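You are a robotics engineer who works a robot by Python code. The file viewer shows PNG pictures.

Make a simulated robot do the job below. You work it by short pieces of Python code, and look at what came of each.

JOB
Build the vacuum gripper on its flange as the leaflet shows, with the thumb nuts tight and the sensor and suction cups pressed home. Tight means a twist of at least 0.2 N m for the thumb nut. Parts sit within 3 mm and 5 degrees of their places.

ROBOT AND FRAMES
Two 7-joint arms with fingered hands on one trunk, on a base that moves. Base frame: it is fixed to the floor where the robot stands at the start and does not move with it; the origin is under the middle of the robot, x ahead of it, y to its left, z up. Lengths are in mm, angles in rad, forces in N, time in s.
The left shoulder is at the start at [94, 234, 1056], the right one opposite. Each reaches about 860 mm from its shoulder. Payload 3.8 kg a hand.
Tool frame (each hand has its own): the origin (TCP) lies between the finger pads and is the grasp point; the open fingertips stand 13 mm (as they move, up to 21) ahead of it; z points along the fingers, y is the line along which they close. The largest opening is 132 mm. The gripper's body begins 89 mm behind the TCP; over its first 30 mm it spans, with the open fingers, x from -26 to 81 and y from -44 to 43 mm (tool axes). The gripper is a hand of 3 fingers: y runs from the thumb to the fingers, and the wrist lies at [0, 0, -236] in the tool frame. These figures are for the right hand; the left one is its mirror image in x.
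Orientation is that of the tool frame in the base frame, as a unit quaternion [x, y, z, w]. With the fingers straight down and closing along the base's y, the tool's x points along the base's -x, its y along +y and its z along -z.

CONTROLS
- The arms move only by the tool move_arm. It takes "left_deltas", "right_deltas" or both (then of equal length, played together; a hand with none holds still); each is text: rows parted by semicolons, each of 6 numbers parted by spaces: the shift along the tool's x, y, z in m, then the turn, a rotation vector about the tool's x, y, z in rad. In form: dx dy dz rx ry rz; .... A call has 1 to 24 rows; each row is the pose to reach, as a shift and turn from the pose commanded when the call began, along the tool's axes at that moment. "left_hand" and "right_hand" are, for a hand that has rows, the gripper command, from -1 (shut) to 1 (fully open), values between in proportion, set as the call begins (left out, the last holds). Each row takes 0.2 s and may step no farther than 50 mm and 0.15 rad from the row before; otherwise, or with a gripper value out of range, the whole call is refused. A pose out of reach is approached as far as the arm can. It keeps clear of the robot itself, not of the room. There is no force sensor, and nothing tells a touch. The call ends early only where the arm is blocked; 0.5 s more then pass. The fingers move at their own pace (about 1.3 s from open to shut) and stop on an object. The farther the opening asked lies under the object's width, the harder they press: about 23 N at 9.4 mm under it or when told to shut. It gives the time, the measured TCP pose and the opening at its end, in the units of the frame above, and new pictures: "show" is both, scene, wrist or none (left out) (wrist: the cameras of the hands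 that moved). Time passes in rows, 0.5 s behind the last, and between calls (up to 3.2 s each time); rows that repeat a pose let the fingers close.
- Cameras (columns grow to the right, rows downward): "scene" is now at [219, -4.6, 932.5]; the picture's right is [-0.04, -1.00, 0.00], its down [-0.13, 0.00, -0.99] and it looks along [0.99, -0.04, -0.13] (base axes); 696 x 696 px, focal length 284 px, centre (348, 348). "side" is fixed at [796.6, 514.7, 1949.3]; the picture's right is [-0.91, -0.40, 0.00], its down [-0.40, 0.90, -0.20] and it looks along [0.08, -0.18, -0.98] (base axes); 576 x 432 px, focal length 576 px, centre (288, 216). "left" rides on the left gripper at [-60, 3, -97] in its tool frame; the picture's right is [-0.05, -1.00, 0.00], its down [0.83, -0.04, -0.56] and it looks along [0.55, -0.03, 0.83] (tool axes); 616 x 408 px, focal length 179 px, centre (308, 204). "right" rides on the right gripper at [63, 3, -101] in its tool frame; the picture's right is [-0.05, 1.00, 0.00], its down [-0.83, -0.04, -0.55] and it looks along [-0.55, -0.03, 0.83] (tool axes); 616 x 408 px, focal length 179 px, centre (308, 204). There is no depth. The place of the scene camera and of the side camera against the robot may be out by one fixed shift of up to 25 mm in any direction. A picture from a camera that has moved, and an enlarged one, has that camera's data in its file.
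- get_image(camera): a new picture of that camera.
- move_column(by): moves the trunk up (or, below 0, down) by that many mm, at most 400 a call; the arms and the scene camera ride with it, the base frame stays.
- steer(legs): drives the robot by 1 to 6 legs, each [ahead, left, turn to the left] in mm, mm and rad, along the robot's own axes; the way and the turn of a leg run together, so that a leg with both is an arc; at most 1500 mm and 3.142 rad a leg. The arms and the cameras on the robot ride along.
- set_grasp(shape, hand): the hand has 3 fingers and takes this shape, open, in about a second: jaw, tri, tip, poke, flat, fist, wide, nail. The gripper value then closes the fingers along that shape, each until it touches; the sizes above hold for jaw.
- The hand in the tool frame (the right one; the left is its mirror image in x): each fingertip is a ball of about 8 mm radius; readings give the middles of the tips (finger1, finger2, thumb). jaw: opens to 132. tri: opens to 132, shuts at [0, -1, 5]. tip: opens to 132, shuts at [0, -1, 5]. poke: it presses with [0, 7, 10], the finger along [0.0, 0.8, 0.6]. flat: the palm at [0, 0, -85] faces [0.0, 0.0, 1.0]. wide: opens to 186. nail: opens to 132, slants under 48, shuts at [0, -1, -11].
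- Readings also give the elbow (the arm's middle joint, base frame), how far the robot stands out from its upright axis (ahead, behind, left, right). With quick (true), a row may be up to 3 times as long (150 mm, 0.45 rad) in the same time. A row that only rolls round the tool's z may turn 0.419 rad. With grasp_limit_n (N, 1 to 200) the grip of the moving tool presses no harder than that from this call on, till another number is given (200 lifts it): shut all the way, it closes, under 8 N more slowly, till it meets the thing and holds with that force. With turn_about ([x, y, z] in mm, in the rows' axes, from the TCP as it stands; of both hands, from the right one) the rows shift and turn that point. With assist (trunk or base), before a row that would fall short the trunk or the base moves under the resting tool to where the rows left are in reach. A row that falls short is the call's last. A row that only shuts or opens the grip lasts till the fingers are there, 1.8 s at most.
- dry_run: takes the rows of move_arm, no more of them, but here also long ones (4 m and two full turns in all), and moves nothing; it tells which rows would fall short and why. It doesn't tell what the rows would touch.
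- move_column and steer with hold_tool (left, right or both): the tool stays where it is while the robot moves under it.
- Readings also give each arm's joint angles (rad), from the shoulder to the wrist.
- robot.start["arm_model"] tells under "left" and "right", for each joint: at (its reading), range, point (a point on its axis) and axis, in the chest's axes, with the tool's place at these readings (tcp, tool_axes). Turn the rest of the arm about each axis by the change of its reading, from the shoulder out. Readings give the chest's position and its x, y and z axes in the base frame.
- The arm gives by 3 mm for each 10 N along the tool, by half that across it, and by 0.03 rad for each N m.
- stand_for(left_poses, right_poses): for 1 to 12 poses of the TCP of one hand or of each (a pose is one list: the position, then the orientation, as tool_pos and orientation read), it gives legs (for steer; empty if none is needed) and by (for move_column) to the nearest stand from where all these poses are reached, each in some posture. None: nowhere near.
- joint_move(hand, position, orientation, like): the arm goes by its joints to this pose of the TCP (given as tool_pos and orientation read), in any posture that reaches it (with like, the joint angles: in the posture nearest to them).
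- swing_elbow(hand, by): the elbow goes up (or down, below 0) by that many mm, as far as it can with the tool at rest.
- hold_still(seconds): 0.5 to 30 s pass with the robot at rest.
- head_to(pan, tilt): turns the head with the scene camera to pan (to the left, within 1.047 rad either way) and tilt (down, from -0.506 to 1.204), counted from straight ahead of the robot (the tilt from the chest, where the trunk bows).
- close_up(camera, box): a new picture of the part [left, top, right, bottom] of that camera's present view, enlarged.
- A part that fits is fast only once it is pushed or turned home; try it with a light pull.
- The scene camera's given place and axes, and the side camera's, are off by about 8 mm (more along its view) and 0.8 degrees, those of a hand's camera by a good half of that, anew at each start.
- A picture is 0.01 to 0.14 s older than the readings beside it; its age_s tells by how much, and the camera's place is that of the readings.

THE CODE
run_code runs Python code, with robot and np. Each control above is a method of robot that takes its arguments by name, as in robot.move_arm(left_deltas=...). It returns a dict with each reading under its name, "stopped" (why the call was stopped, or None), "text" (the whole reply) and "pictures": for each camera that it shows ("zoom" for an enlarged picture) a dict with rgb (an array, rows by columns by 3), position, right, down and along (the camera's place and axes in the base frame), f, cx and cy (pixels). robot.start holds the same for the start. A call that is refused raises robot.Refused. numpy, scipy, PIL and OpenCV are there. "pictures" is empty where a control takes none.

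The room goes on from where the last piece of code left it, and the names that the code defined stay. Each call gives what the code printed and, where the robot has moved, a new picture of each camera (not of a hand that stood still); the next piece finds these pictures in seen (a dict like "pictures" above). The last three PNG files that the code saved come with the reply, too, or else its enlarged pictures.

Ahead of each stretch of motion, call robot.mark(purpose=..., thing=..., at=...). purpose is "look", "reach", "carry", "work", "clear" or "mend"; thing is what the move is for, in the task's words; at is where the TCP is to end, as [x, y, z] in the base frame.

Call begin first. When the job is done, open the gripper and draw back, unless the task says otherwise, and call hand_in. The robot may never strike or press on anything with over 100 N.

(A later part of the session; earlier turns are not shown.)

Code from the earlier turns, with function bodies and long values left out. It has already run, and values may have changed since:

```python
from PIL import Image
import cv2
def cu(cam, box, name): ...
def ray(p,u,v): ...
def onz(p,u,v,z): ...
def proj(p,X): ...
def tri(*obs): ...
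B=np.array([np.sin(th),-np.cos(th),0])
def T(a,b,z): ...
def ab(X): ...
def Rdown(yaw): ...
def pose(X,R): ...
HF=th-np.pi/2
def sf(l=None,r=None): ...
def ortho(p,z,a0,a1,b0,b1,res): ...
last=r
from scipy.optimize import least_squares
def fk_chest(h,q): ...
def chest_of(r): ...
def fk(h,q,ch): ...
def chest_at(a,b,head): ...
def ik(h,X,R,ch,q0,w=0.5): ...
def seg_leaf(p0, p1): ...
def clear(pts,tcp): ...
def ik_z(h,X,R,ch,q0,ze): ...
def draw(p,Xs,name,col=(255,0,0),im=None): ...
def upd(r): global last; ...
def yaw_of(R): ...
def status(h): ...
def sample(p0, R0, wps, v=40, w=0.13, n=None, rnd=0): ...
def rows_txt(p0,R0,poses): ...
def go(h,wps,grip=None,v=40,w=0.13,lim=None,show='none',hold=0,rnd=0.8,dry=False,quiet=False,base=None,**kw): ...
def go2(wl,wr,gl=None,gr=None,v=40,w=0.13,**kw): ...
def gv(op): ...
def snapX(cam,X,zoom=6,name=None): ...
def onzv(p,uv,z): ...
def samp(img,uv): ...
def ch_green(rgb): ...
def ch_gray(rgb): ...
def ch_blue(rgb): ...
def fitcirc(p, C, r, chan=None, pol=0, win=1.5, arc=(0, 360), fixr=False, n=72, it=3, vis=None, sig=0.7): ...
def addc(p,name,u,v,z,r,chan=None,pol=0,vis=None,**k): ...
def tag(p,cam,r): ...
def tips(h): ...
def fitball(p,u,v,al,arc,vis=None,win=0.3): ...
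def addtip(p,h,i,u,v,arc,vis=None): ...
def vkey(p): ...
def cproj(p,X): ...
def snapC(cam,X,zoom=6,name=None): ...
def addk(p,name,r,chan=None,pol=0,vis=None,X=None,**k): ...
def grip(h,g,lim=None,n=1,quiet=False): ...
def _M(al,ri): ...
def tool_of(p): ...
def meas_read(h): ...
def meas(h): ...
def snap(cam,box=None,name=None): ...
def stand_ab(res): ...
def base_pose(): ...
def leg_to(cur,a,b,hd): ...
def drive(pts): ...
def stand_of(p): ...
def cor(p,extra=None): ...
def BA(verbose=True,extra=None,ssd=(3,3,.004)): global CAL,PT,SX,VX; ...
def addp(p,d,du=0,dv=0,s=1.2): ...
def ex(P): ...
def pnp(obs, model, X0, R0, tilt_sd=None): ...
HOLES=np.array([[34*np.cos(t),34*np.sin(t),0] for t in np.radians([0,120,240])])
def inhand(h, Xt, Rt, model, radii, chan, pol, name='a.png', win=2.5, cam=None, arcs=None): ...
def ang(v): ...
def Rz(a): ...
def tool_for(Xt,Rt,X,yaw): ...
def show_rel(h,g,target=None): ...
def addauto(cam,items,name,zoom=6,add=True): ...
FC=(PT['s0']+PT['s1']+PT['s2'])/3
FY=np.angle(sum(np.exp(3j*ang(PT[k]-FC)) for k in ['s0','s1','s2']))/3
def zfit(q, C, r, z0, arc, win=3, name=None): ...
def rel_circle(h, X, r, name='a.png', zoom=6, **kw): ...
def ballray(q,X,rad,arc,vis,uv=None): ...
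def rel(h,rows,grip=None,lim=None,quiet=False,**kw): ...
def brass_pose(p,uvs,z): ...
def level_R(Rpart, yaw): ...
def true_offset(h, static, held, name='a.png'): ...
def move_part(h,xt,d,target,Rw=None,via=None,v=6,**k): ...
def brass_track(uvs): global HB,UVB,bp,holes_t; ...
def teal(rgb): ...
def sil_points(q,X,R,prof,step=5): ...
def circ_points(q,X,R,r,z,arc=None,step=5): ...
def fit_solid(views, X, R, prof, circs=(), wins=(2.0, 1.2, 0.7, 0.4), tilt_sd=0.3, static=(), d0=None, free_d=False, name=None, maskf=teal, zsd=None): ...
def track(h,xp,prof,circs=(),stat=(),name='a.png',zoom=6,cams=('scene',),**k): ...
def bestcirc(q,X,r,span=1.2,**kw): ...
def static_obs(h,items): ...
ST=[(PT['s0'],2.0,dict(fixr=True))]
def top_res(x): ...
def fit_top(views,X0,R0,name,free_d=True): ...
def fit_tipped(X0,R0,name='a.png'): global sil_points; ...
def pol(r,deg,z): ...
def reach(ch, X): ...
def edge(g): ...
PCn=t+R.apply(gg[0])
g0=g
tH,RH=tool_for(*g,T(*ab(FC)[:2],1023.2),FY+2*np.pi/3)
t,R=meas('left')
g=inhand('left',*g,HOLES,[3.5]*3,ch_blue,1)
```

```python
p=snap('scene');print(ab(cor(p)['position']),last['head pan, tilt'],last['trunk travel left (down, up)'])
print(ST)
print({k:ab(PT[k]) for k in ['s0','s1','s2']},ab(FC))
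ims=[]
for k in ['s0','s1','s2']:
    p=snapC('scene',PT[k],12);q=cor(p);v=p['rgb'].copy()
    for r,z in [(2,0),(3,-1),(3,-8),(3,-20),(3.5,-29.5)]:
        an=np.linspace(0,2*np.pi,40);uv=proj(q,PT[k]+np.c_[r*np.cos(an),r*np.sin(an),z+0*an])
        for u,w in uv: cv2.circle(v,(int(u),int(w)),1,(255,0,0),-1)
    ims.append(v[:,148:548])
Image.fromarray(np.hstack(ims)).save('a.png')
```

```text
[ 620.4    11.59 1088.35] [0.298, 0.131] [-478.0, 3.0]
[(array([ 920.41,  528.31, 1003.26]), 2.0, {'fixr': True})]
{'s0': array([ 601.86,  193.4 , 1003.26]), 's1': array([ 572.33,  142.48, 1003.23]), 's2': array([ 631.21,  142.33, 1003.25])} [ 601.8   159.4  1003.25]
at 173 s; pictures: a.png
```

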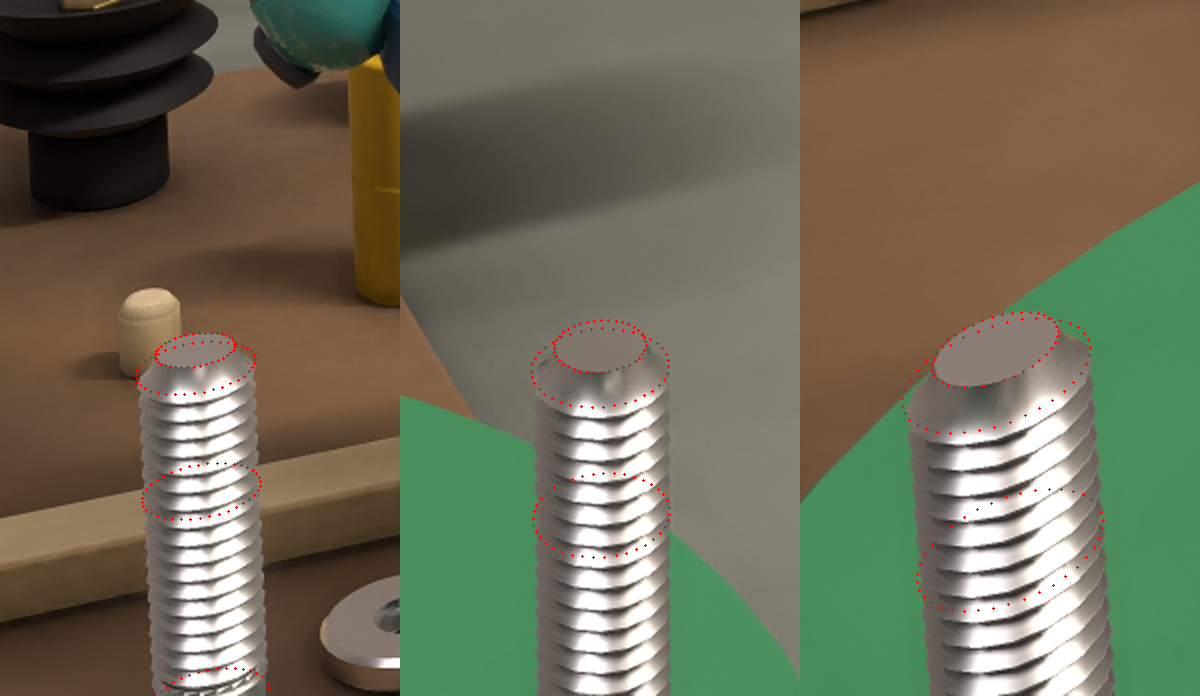

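```python
pl=g
tH,RH=tool_for(*pl,T(*ab(FC)[:2],1021.2),FY+2*np.pi/3)
go('left',[(T(575,335,1040),Rdown(np.radians(-63))),(tH+[0,0,12]+B*30,RH),(tH,RH)],v=20,w=0.07,rnd=1.2)
g=inhand('left',*pl,HOLES,[3.5]*3,ch_blue,1);edge(g);show_rel('left',g)
gs=inhand('left',*g,HOLES,[3.5]*3,ch_blue,1,cam='scene',name='b.png');show_rel('left',gs)
```

```text
left pos [ 895.35  558.79 1026.25] ab [ 601.21  153.94 1026.25] yaw -44.84 tilt [ 0.79 -0.35] open 80.5 elbow [ 857.  262. 1376.] q [ 2.2   1.09 -1.87  2.17 -1.18  1.16  0.63] t 176.4 stopped None
  err [-1.3  -0.42  1.08] [-0.07 -0.05 -0.14]
in tool [-4.82 -1.32  4.01] tilt deg(base) [-0.02  0.08] yaw 68.4801699995465 res 0.00 [(3.51, 0.02), (3.5, 0.02), (3.53, 0.02)]
f1 above top 0.12 radial 51.73
f2 above top -0.91 radial 50.66
th above top -0.66 radial 50.22
 part-FC ab [-1.31 -0.46 19.06] dyaw -0.15 tilt [-0.02  0.08]
in tool [-5.91 -1.13  4.48] tilt deg(base) [1.85 0.97] yaw 64.47905697357484 res 0.00 [(3.62, 0.02), (3.52, 0.02), (3.53, 0.25)]
 part-FC ab [-1.   0.6 18.6] dyaw -4.15 tilt [1.85 0.97]
at 176 s; pictures: scene, left, side, a.png
```

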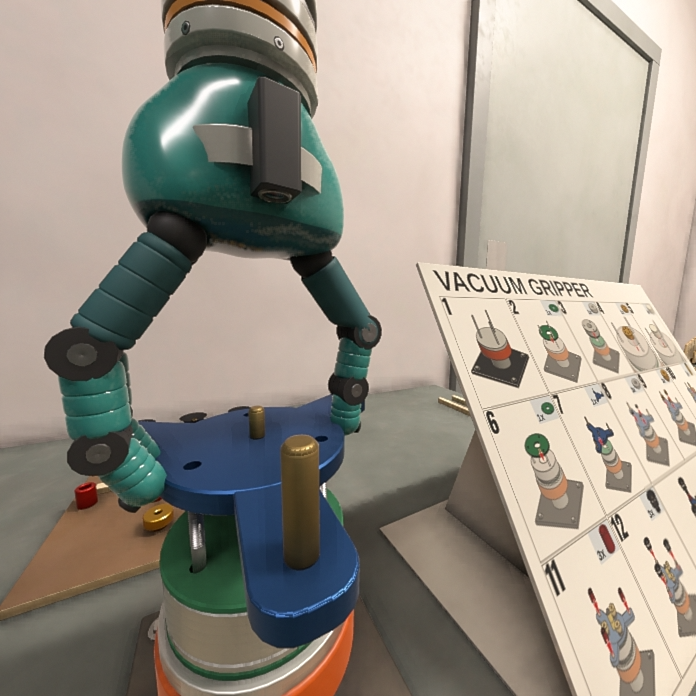

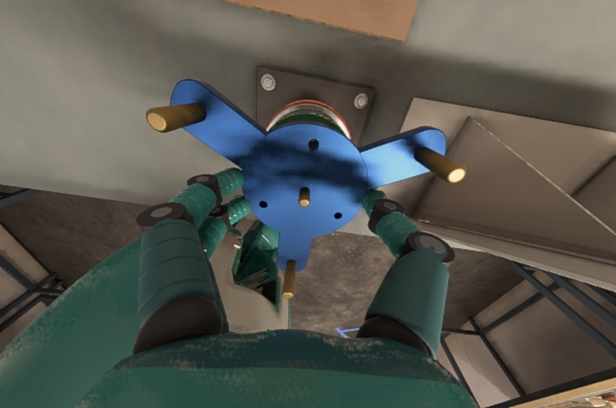

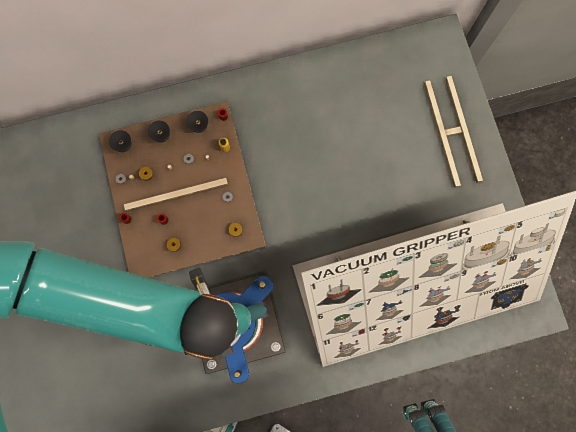

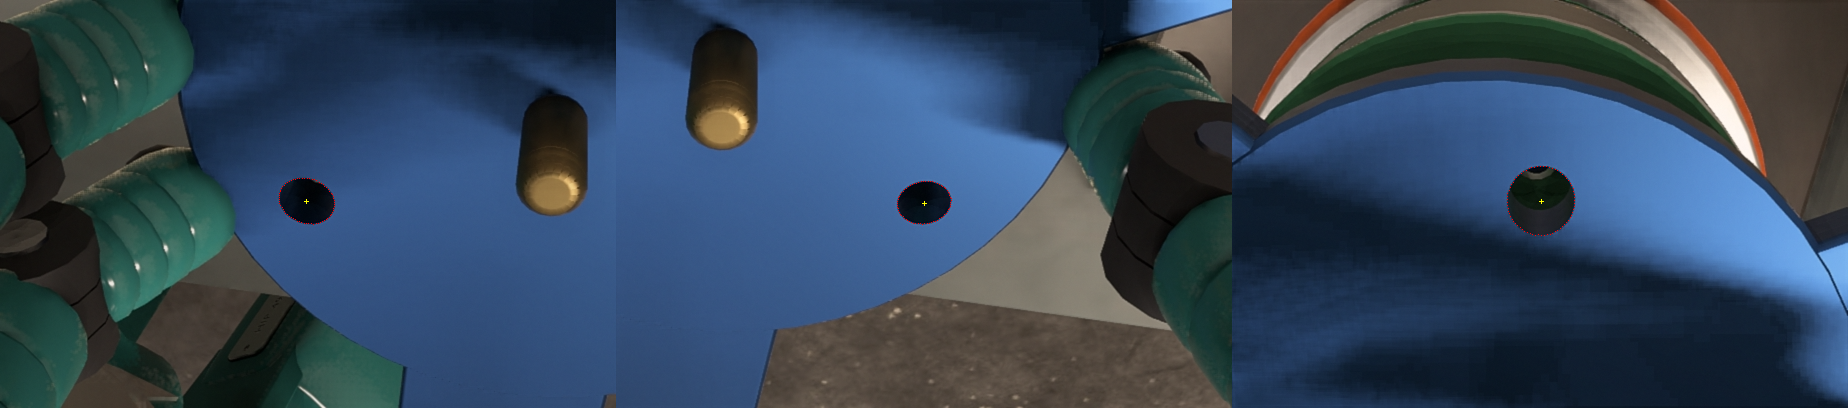

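```python
def plate_fit(g,name='b.png'):
    t,R=meas('left');X0=t+R.apply(g[0]);R0=R*g[1]
    ms=[(HOLES[0],3.53,dict(chan=ch_blue,pol=1)),(HOLES[1],3.53,dict(chan=ch_blue,pol=1)),(np.array([0,0,15.4]),2.2,{}),(np.array([40,69.28,32.5]),3.3,{})]
    vs_=[cor(snapC('scene',X0+R0.apply(m),6)) for m,r,kw in ms];d=np.zeros(3)
    for it in range(3):
        obs=[];vis=[]
        for q,(m,r,kw) in zip(vs_[:2],ms[:2]):
            v=q['rgb'].copy();C,rr,e=fitcirc(q,X0+d+R0.apply(m),r,win=2 if it==0 else .8,vis=v,**kw);obs.append((q,proj(q,C),m));vis.append(v)
        f=lambda x:np.concatenate([(proj(q,X0+x[:3]+(Rz(x[3])*R0).apply(m))-uv)/12 for q,uv,m in obs]+[[x[3]/0.002*0.03]])
        so=least_squares(f,np.r_[d,0]);d=so.x[:3]
    for q,(m,r,kw) in zip(vs_[2:],ms[2:]):
        v=q['rgb'].copy();an=np.linspace(0,2*np.pi,50)
        for rr,dz in ((r,0),(r+1.6 if r>3 else 3.5,-4),(r+1.6 if r>3 else 3.5,-m[2])):
            for u,w in proj(q,X0+d+R0.apply(m+np.c_[rr*np.cos(an),rr*np.sin(an),0*an+dz])): cv2.circle(v,(int(u),int(w)),1,(255,0,0),-1)
        vis.append(v)
    Image.fromarray(np.hstack([v[100:600,148:548] for v in vis])).save(name)
    print('d',d,'dyaw',np.degrees(so.x[3]),'res',so.fun.round(2),'plate-FC ab',ab(X0+d)-ab(FC));return d
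d=plate_fit(g)
```

```text
d [1.01 0.62 0.13] dyaw -0.02848169715631774 res [ 0.    0.   -0.   -0.   -0.01] plate-FC ab [-0.13 -0.32 19.18]
at 176 s; pictures: b.png
```

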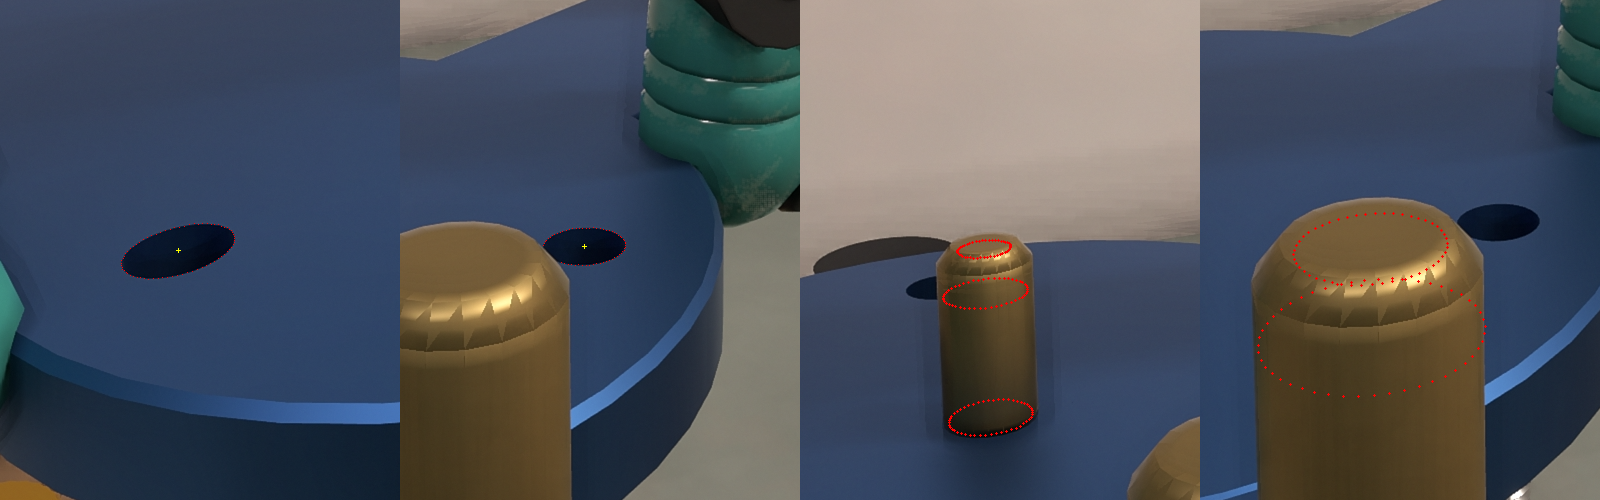

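```python
t,R=meas('left');Rw=Rz(np.radians(0.17))*R
move_part('left',g[0],d,T(*ab(FC)[:2],1008.5),Rw,via=7,v=4)
g=inhand('left',*g,HOLES,[3.5]*3,ch_blue,1);edge(g);show_rel('left',g)
d=plate_fit(g)
```

```text
left pos [ 897.5   558.14 1011.5 ] ab [ 602.5  155.8 1011.5] yaw -44.38 tilt [ 0.89 -0.17] open 80.6 elbow [ 850.  268. 1369.] q [ 2.18  1.08 -1.88  2.18 -1.21  1.13  0.66] t 177.6 stopped None
  err [ 1.87 -0.47 -0.82] [ 0.17 -0.1   0.29]
in tool [-4.81 -1.48  4.03] tilt deg(base) [-0.3   0.08] yaw 68.89481735268942 res 0.00 [(3.54, 0.03), (3.52, 0.02), (3.53, 0.02)]
f1 above top 0.11 radial 51.89
f2 above top -0.81 radial 50.80
th above top -0.33 radial 51.95
 part-FC ab [-0.13  1.39  4.27] dyaw 0.27 tilt [-0.3   0.08]
d [-0.33  2.03  0.23] dyaw 0.05871331942135347 res [-0.   -0.01  0.    0.01  0.02] plate-FC ab [ 0.87 -0.4   4.49]
at 178 s; pictures: scene, left, side, a.png, b.png
```

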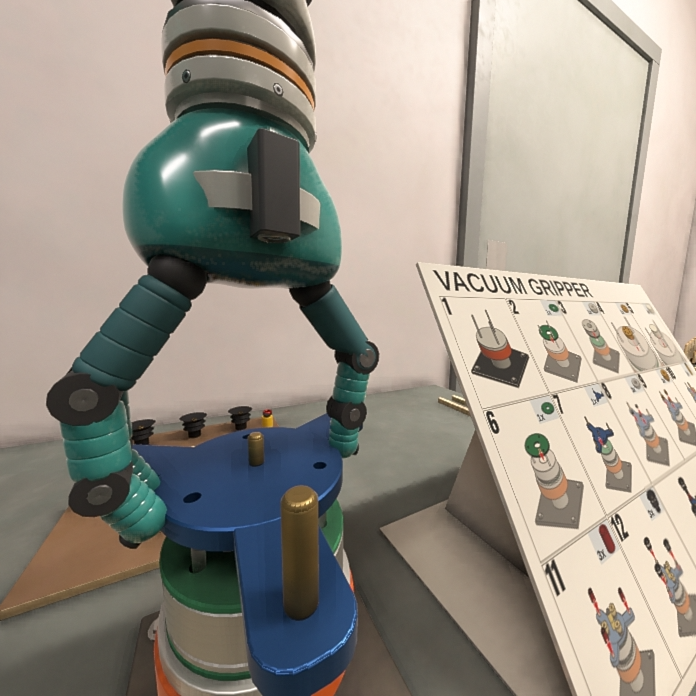

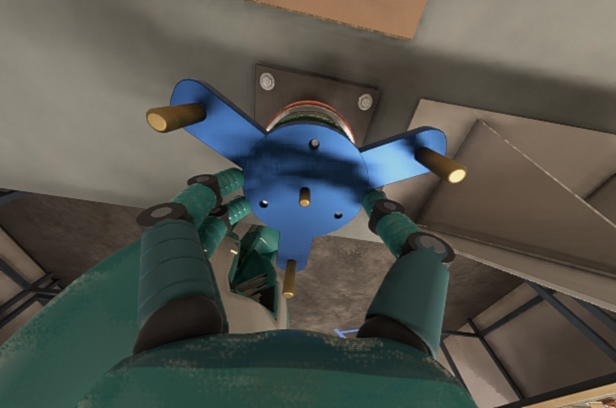

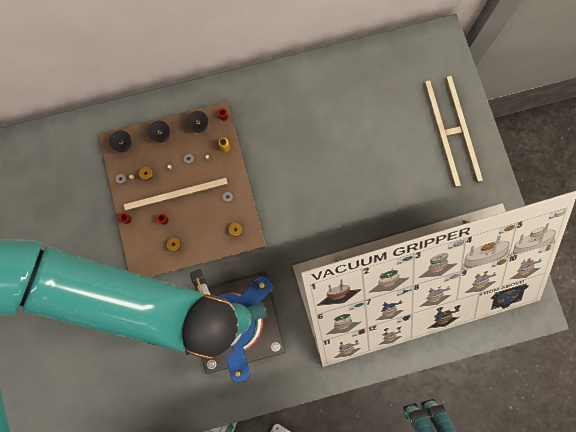

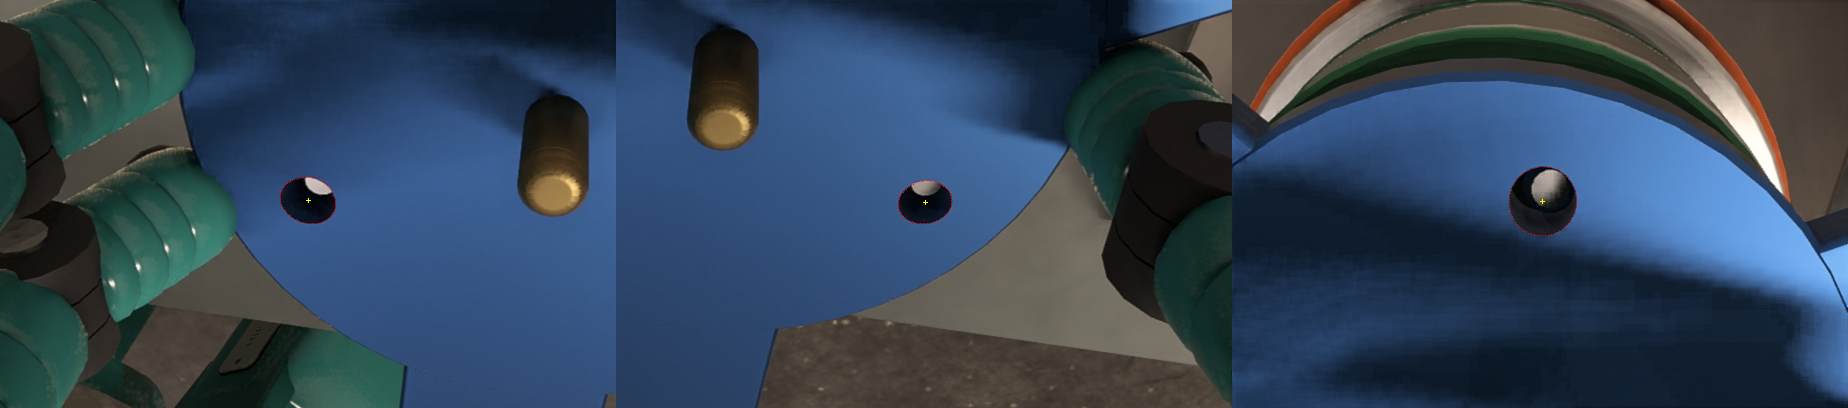

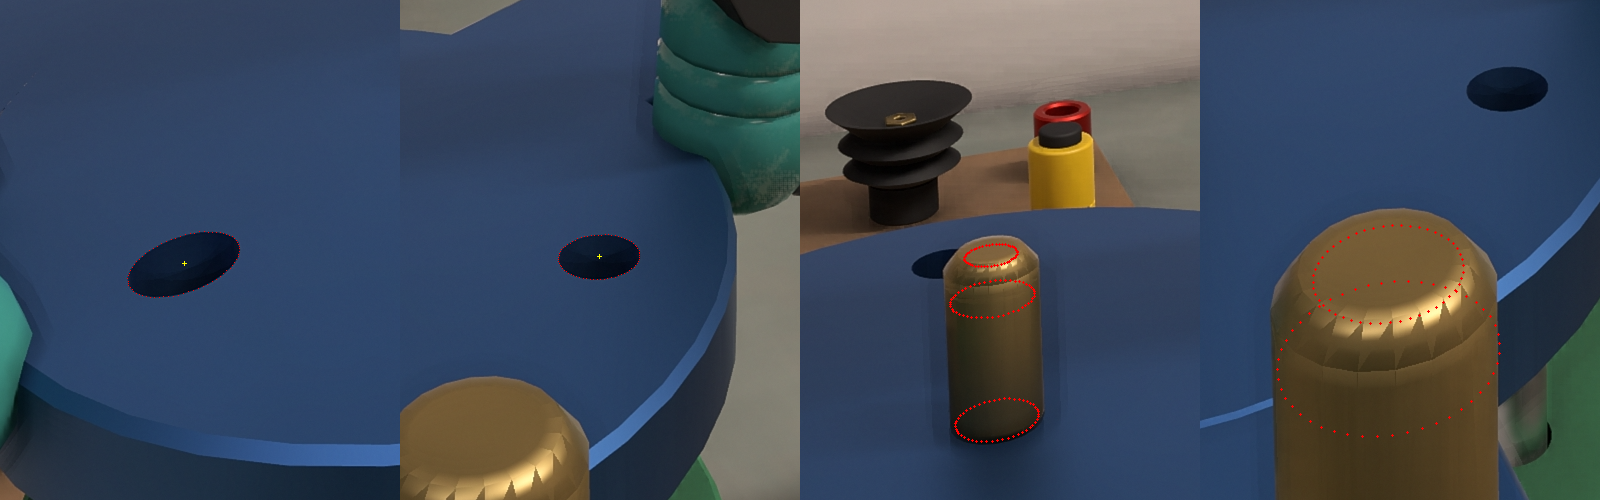

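```python
t,R=meas('left');Rw=Rz(np.radians(-0.2))*R
move_part('left',g[0],d,T(*ab(FC)[:2],983.4),Rw,via=19,v=5)
g=inhand('left',*g,HOLES,[3.5]*3,ch_blue,1);edge(g);show_rel('left',g)
t,R=meas('left')
p=snapC('scene',T(*ab(FC)[:2],980),3);q=cor(p);v=p['rgb'].copy();an=np.linspace(0,2*np.pi,200)
for z in (983.7,973.7):
    for u,w in proj(q,T(*ab(FC)[:2],z)+np.c_[45.5*np.cos(an),45.5*np.sin(an),0*an]): cv2.circle(v,(int(u),int(w)),1,(255,0,0),-1)
Image.fromarray(v).save('b.png')
```

```text
left pos [895.94 558.39 988.44] ab [601.43 154.63 988.44] yaw -44.86 tilt [ 0.78 -0.24] open 80.6 elbow [ 841.  270. 1359.] q [ 2.15  1.05 -1.92  2.19 -1.26  1.08  0.68] t 179.1 stopped None
  err [-1.14  1.1   1.28] [-0.07  0.12 -0.28]
in tool [-4.78 -1.4   4.  ] tilt deg(base) [-0.14  0.24] yaw 68.50295707770054 res 0.00 [(3.54, 0.02), (3.55, 0.02), (3.58, 0.03)]
f1 above top 0.16 radial 51.82
f2 above top -0.75 radial 50.72
th above top -0.45 radial 52.02
 part-FC ab [ -1.18   0.18 -18.76] dyaw -0.12 tilt [-0.14  0.24]
at 179 s; pictures: scene, left, side, a.png, b.png
```

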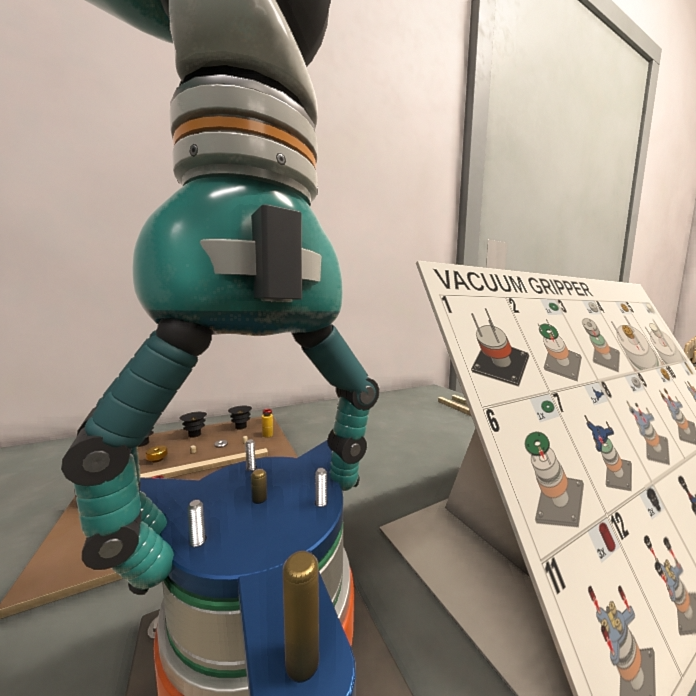

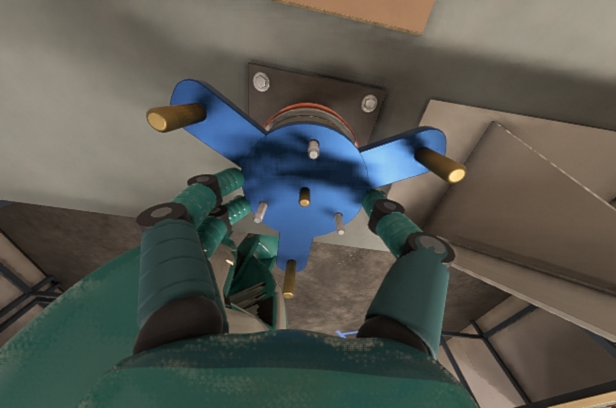

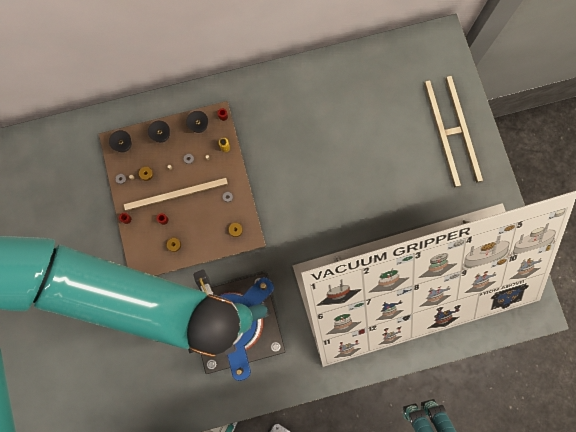

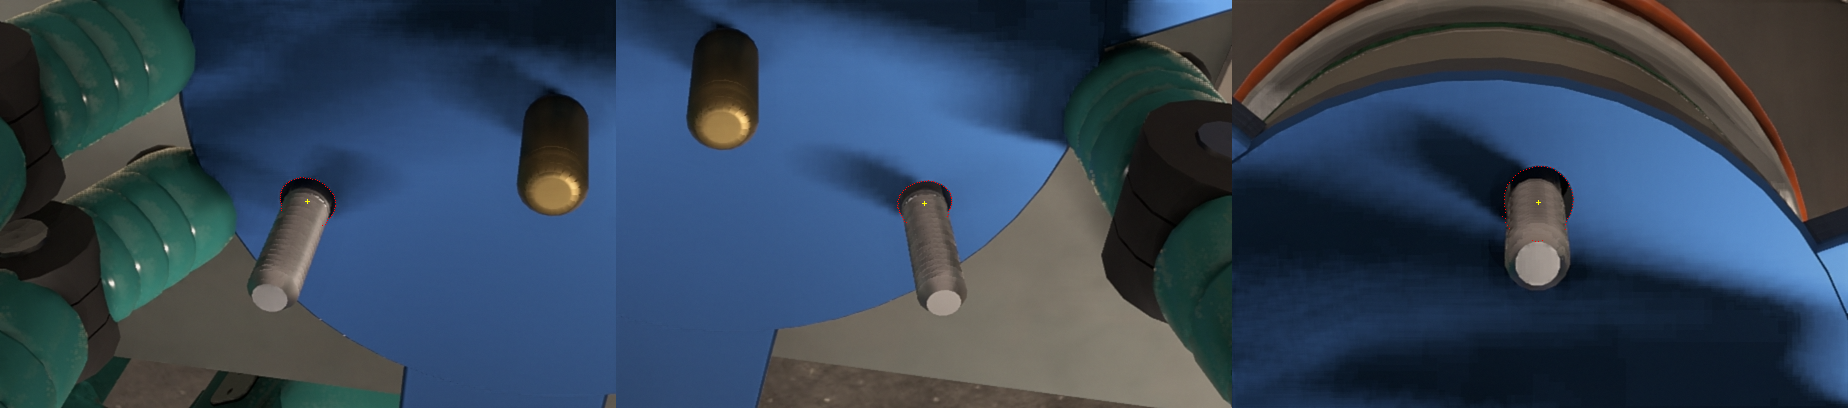

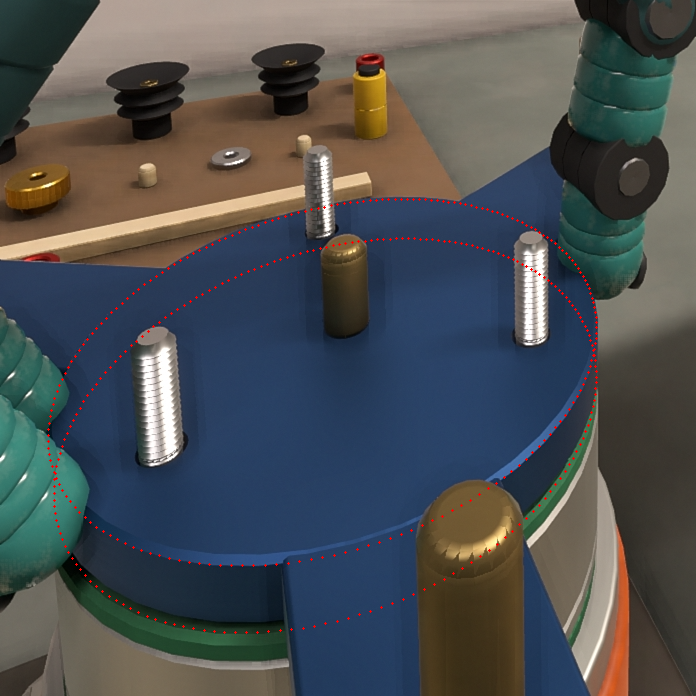

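```python
t,R=meas('left')
robot.mark(purpose='clear',thing='blue plate',at=[float(x) for x in t])
upd(robot.set_grasp(shape='nail',hand='left'));status('left');print(last['left_fingertips'])
p=snapC('scene',T(*ab(FC)[:2],980),3);q=cor(p);v=p['rgb'].copy();an=np.linspace(0,2*np.pi,200)
for z in (983.7,973.7):
    for u,w in proj(q,T(*ab(FC)[:2],z)+np.c_[45.5*np.cos(an),45.5*np.sin(an),0*an]): cv2.circle(v,(int(u),int(w)),1,(255,0,0),-1)
Image.fromarray(v).save('b.png')
g=inhand('left',*g,HOLES,[3.5]*3,ch_blue,1);show_rel('left',g)
snapC('scene',T(650,430,880),3,'c.png')
```

```text
left pos [895.45 558.39 988.1 ] ab [601.04 154.31 988.1 ] yaw -44.85 tilt [ 0.78 -0.29] open 131.5 elbow [ 841.  269. 1359.] q [ 2.15  1.05 -1.92  2.19 -1.27  1.08  0.68] t 180.0 stopped None
[[-12.0, 72.9, 5.5], [11.5, 73.3, 6.3], [0.1, -72.0, 6.1]]
in tool [-4.93 -1.05  3.93] tilt deg(base) [-0.25  0.46] yaw 68.13180733309623 res 0.00 [(3.55, 0.02), (3.54, 0.03), (3.62, 0.04)]
 part-FC ab [ -1.2   -0.02 -19.02] dyaw -0.49 tilt [-0.25  0.46]
at 180 s; pictures: scene, left, side, b.png, a.png, c.png
```

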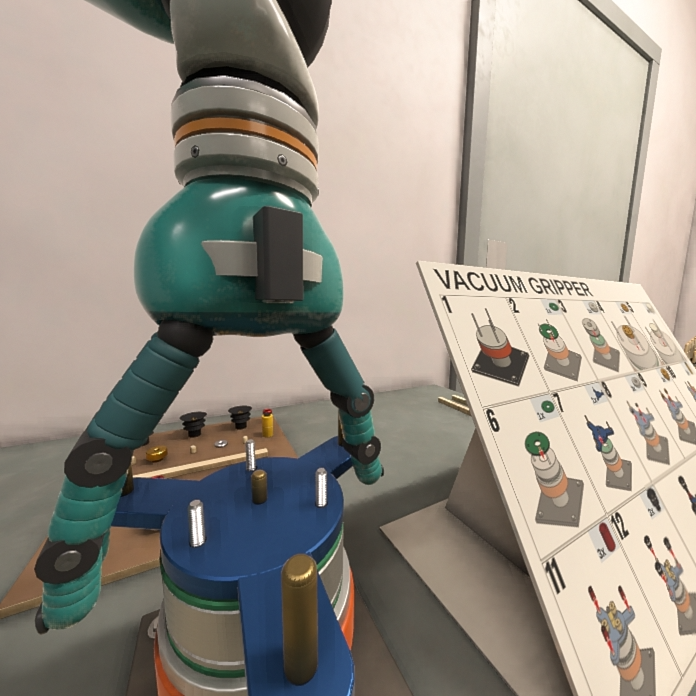

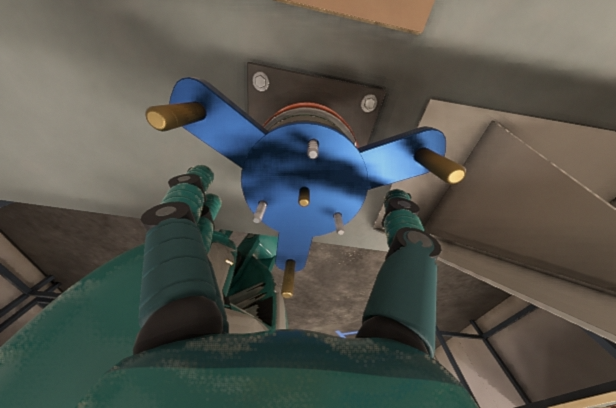

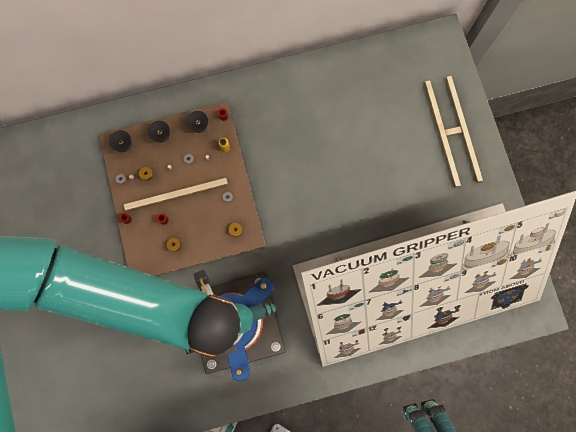

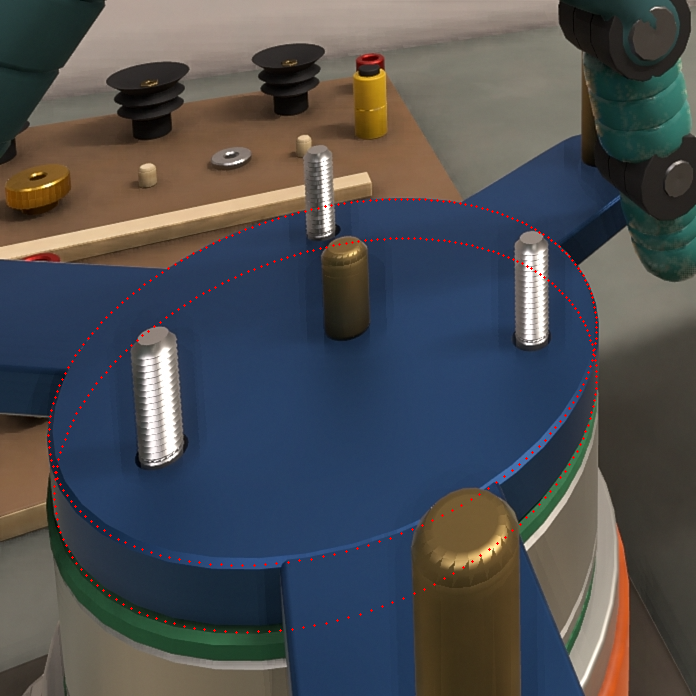

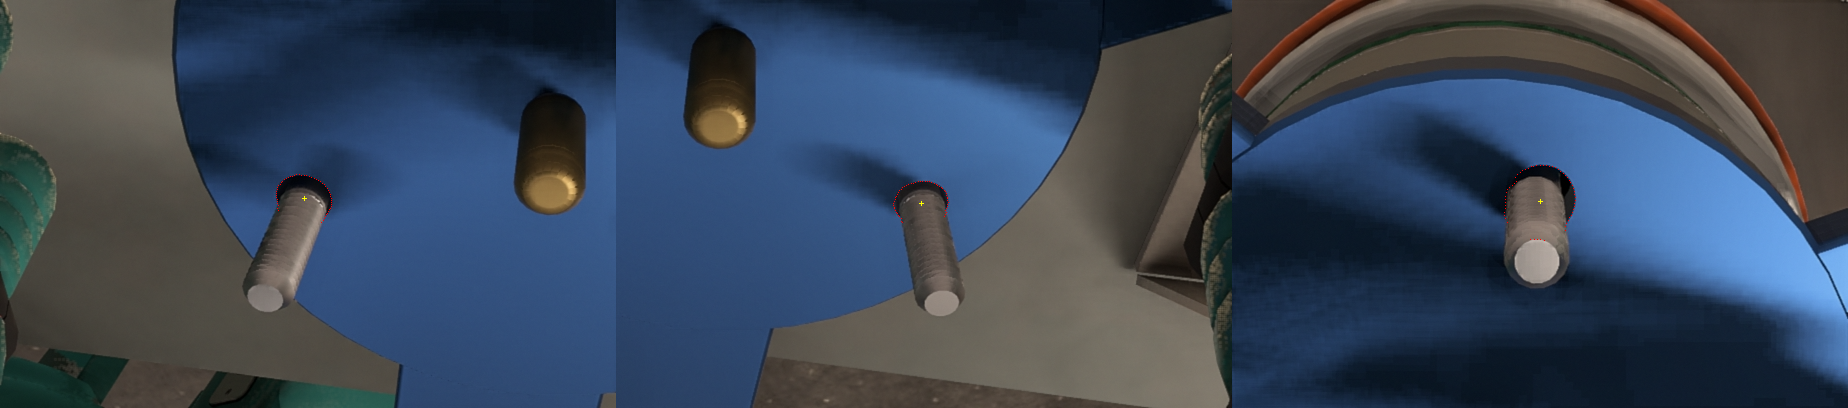

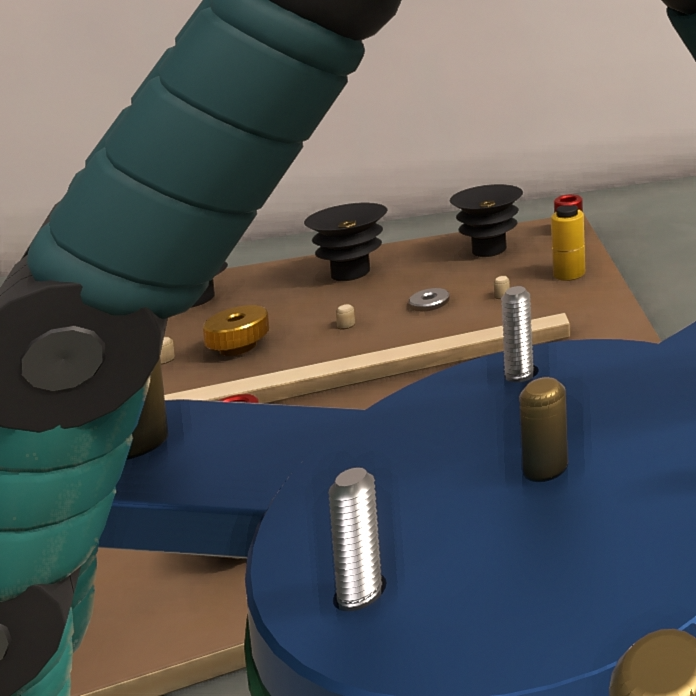

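```python
def Rphi(phi): return Rdown(HF-np.radians(phi)) if abs(HF)<4 else Rdown(np.radians(HF-phi))
print(HF,ab(PT['w3']))
Rw=Rphi(-5);W=PT['w3'].copy()
tg=np.r_[W[:2],868]
robot.mark(purpose='reach',thing='washer',at=[float(x) for x in tg])
t,R=meas('left')
go('left',[(t+[0,0,75],R),(T(578,290,1050),Rw),(tg+[0,0,75],Rw),(tg+[0,0,15],Rw)],grip=gv(31),v=48,w=0.13,rnd=0.6,lim=5)
print(last['left_fingertips'])
t,R=meas('left')
snapC('left',t+R.apply([0,0,5]),3,'a.png')
snapC('scene',t,6,'b.png');snapC('side',t,6,'c.png')
```

```text
-0.8988445647770796 [559.16 392.54 873.01]
left pos [1010.92  348.86  884.21] ab [560.98 390.18 884.21] yaw -46.50 tilt [-0.17  0.24] open 32.7 elbow [ 812.  302. 1250.] q [ 1.76  0.96 -1.94  1.33 -1.18  1.08 -0.14] t 182.7 stopped None
  err [-0.04  2.98  1.21] [ 0.24  0.17 -0.  ]
[[-11.9, 24.3, -11.2], [12.0, 23.3, -11.1], [0.6, -25.8, -12.3]]
at 183 s; pictures: scene, left, side, a.png, b.png, c.png
```

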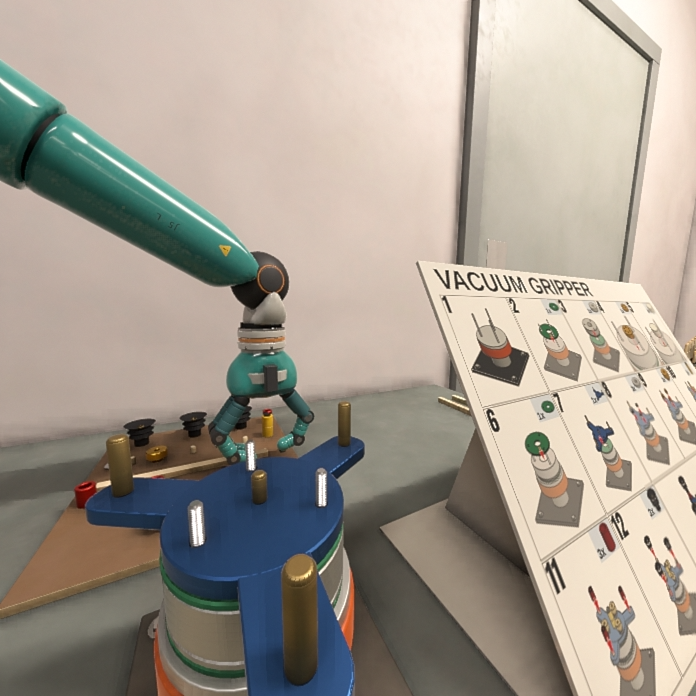

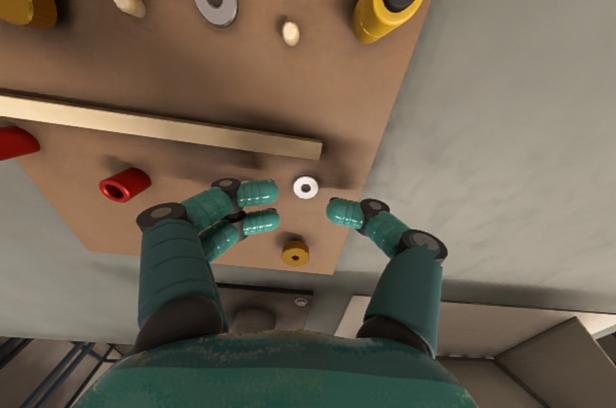

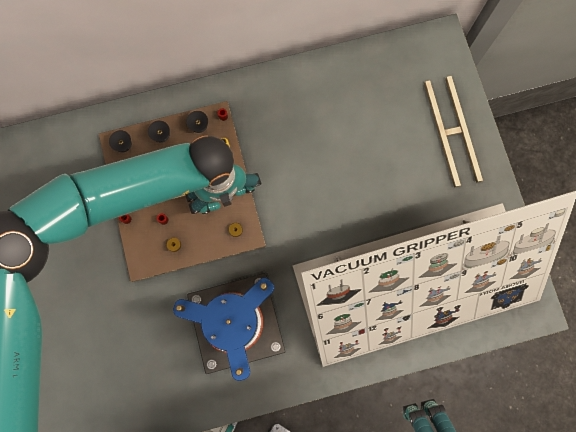

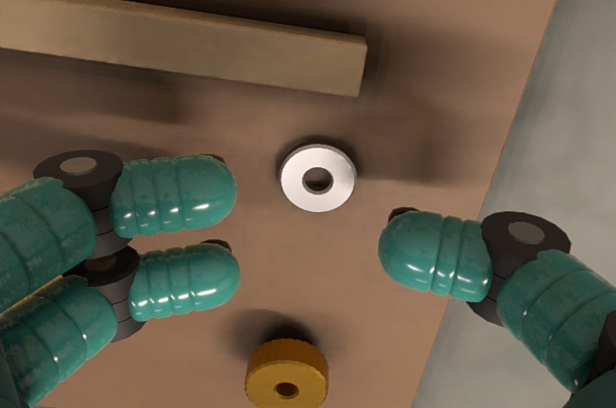

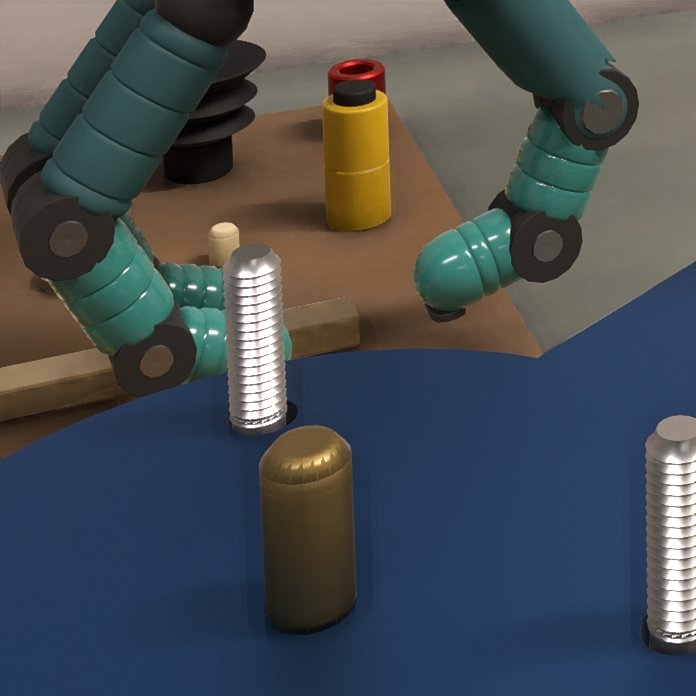

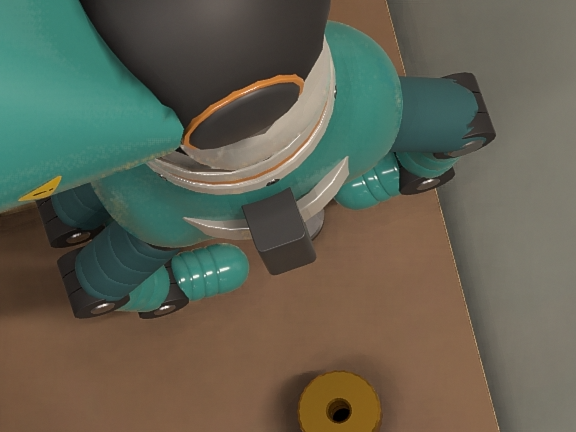

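```python
t,R=meas('left')
q=cor(snapC('left',W,6));v=q['rgb'].copy()
for r,kw in [(3.3,dict(chan=ch_gray,pol=1)),(8.7,dict(chan=ch_gray,pol=-1))]:
    C,rr,e=fitcirc(q,W,r,win=2.5,vis=v,**kw);print(ab(C),rr,e,R.inv().apply(C-t))
Image.fromarray(v).save('a.png')
```

```text
[559.38 393.7  873.01] 4.044069679043184 0.0046847318269849225 [-3.43 -1.91 11.18]
[559.39 393.71 873.01] 9.286048370105906 0.02083533959543349 [-3.44 -1.9  11.18]
at 183 s; pictures: a.png
```

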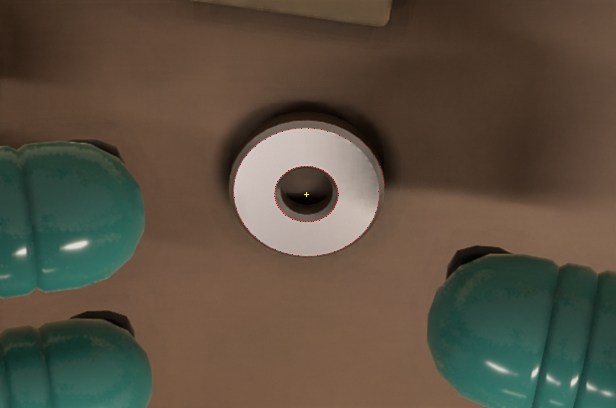

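```python
def down_to(h,C,xt,via=5,v=8,Rw=None,**k):
    t,R=meas(h);Rw=R if Rw is None else Rw
    tp=C-Rw.apply(xt)
    return go(h,[(tp+[0,0,via],Rw),(tp,Rw)],v=v,rnd=0,**k)
down_to('left',C,[0,1.5,-4.6],via=6,quiet=True)
status('left');print(last['left_fingertips'])
t,R=meas('left');q=cor(snapC('left',C,6));v=q['rgb'].copy()
C2,rr,e=fitcirc(q,C,4.04,chan=ch_gray,pol=1,win=2.5,vis=v);print(ab(C2),rr,e,R.inv().apply(C2-t))
Image.fromarray(v).save('a.png')
```

```text
left pos [1011.43  343.38  867.17] ab [557.97 394.78 867.17] yaw -46.47 tilt [-0.15  0.21] open 32.7 elbow [ 807.  304. 1238.] q [ 1.72  0.92 -1.93  1.27 -1.18  1.07 -0.17] t 183.7 stopped None
[[-11.9, 24.3, -11.2], [12.0, 23.3, -11.1], [0.6, -25.8, -12.3]]
[559.21 393.69 873.01] 3.50282978850058 0.09989106878144072 [ 1.    1.33 -5.84]
at 184 s; pictures: scene, left, side, a.png
```

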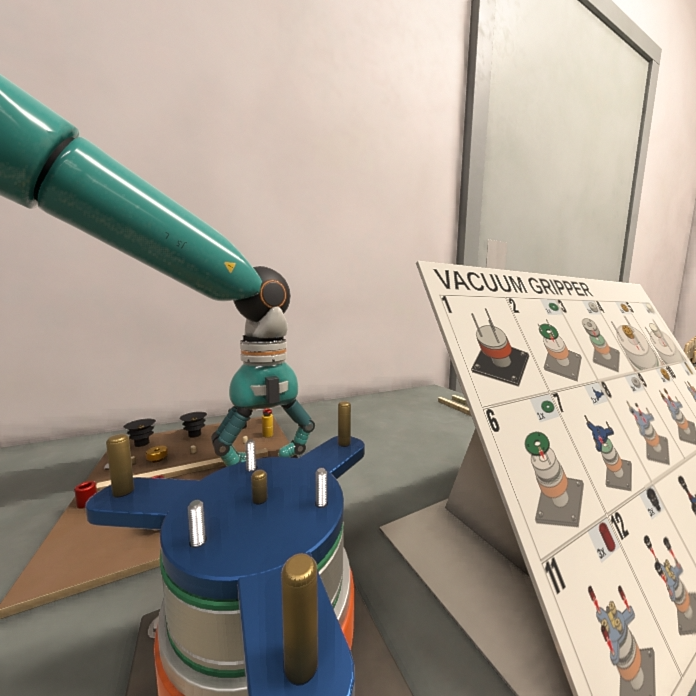

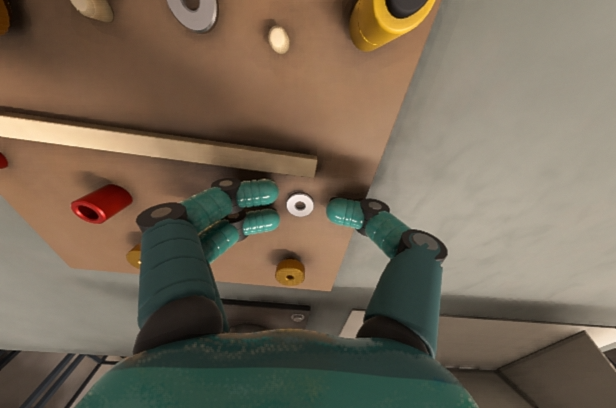

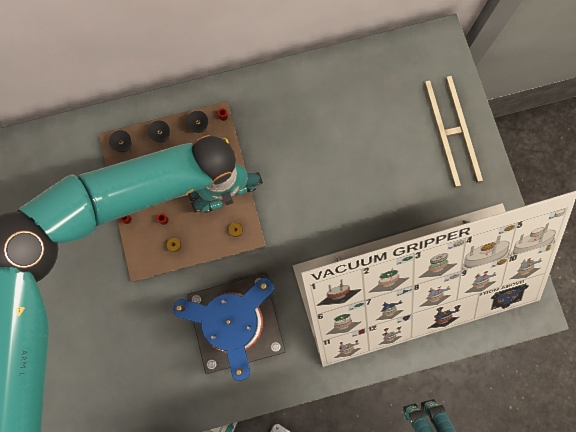

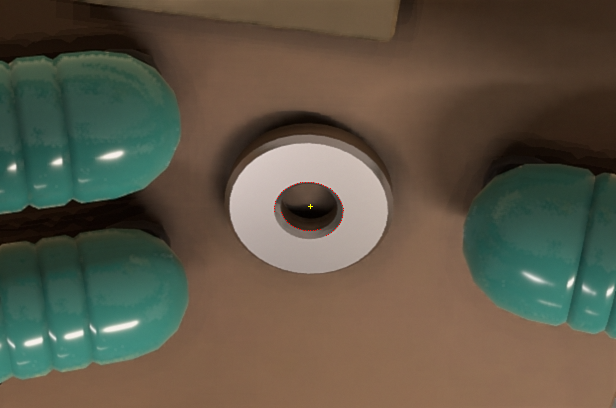

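```python
X=rel_circle('left',C2,9.29,chan=ch_gray,pol=-1,win=1.2)
snapC('scene',t,12,'b.png')
```

```text
rel: tool [ 1.92  1.49 -5.4 ] ab [559.29 392.76 872.58] e 0.02
at 184 s; pictures: a.png, b.png
```

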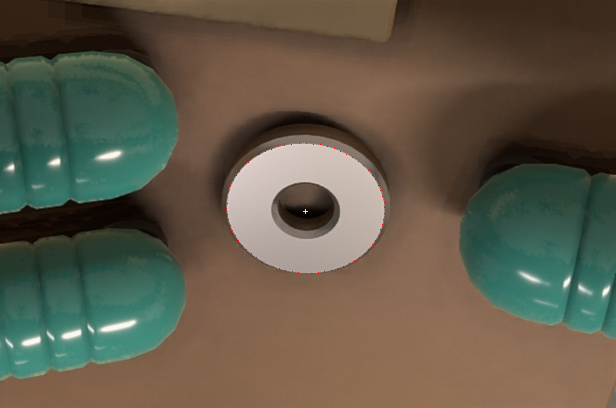

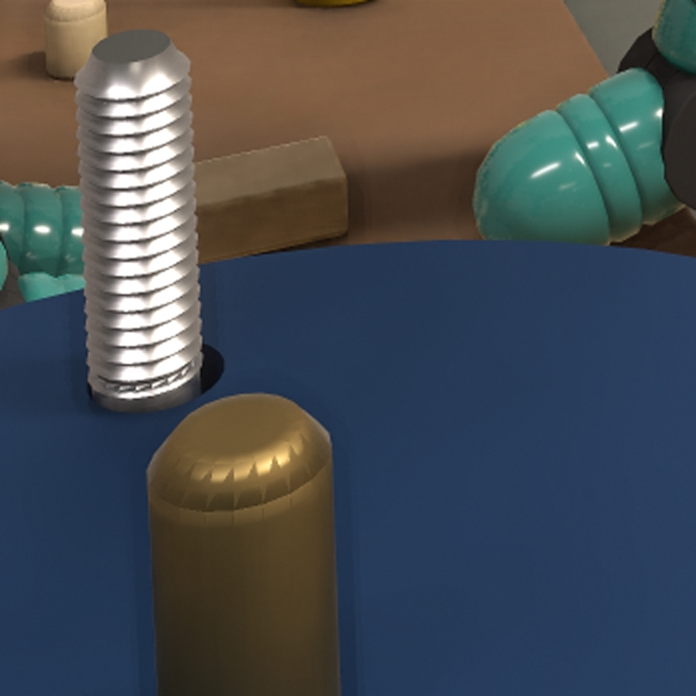

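```python
rel('left',[[1.7,0,0.2]]*5,grip=-1,lim=5)
t,R=meas('left');X=rel_circle('left',t+R.apply([0,1.5,-5.6]),9.29,chan=ch_gray,pol=-1,win=2)
```

```text
left pos [1009.24  345.2   866.09] ab [557.38 392.   866.09] yaw -46.49 tilt [0.02 0.15] open 10.5 elbow [ 811.  299. 1238.] q [ 1.72  0.92 -1.93  1.28 -1.18  1.06 -0.16] t 185.2 stopped None
  tips [[-11.4, 11.9, -11.0], [12.3, 11.4, -11.4], [-0.1, -16.7, -12.2]]
rel: tool [-0.42 -0.95 -6.21] ab [556.46 392.51 872.3 ] e 0.02
at 185 s; pictures: scene, left, side, a.png
```

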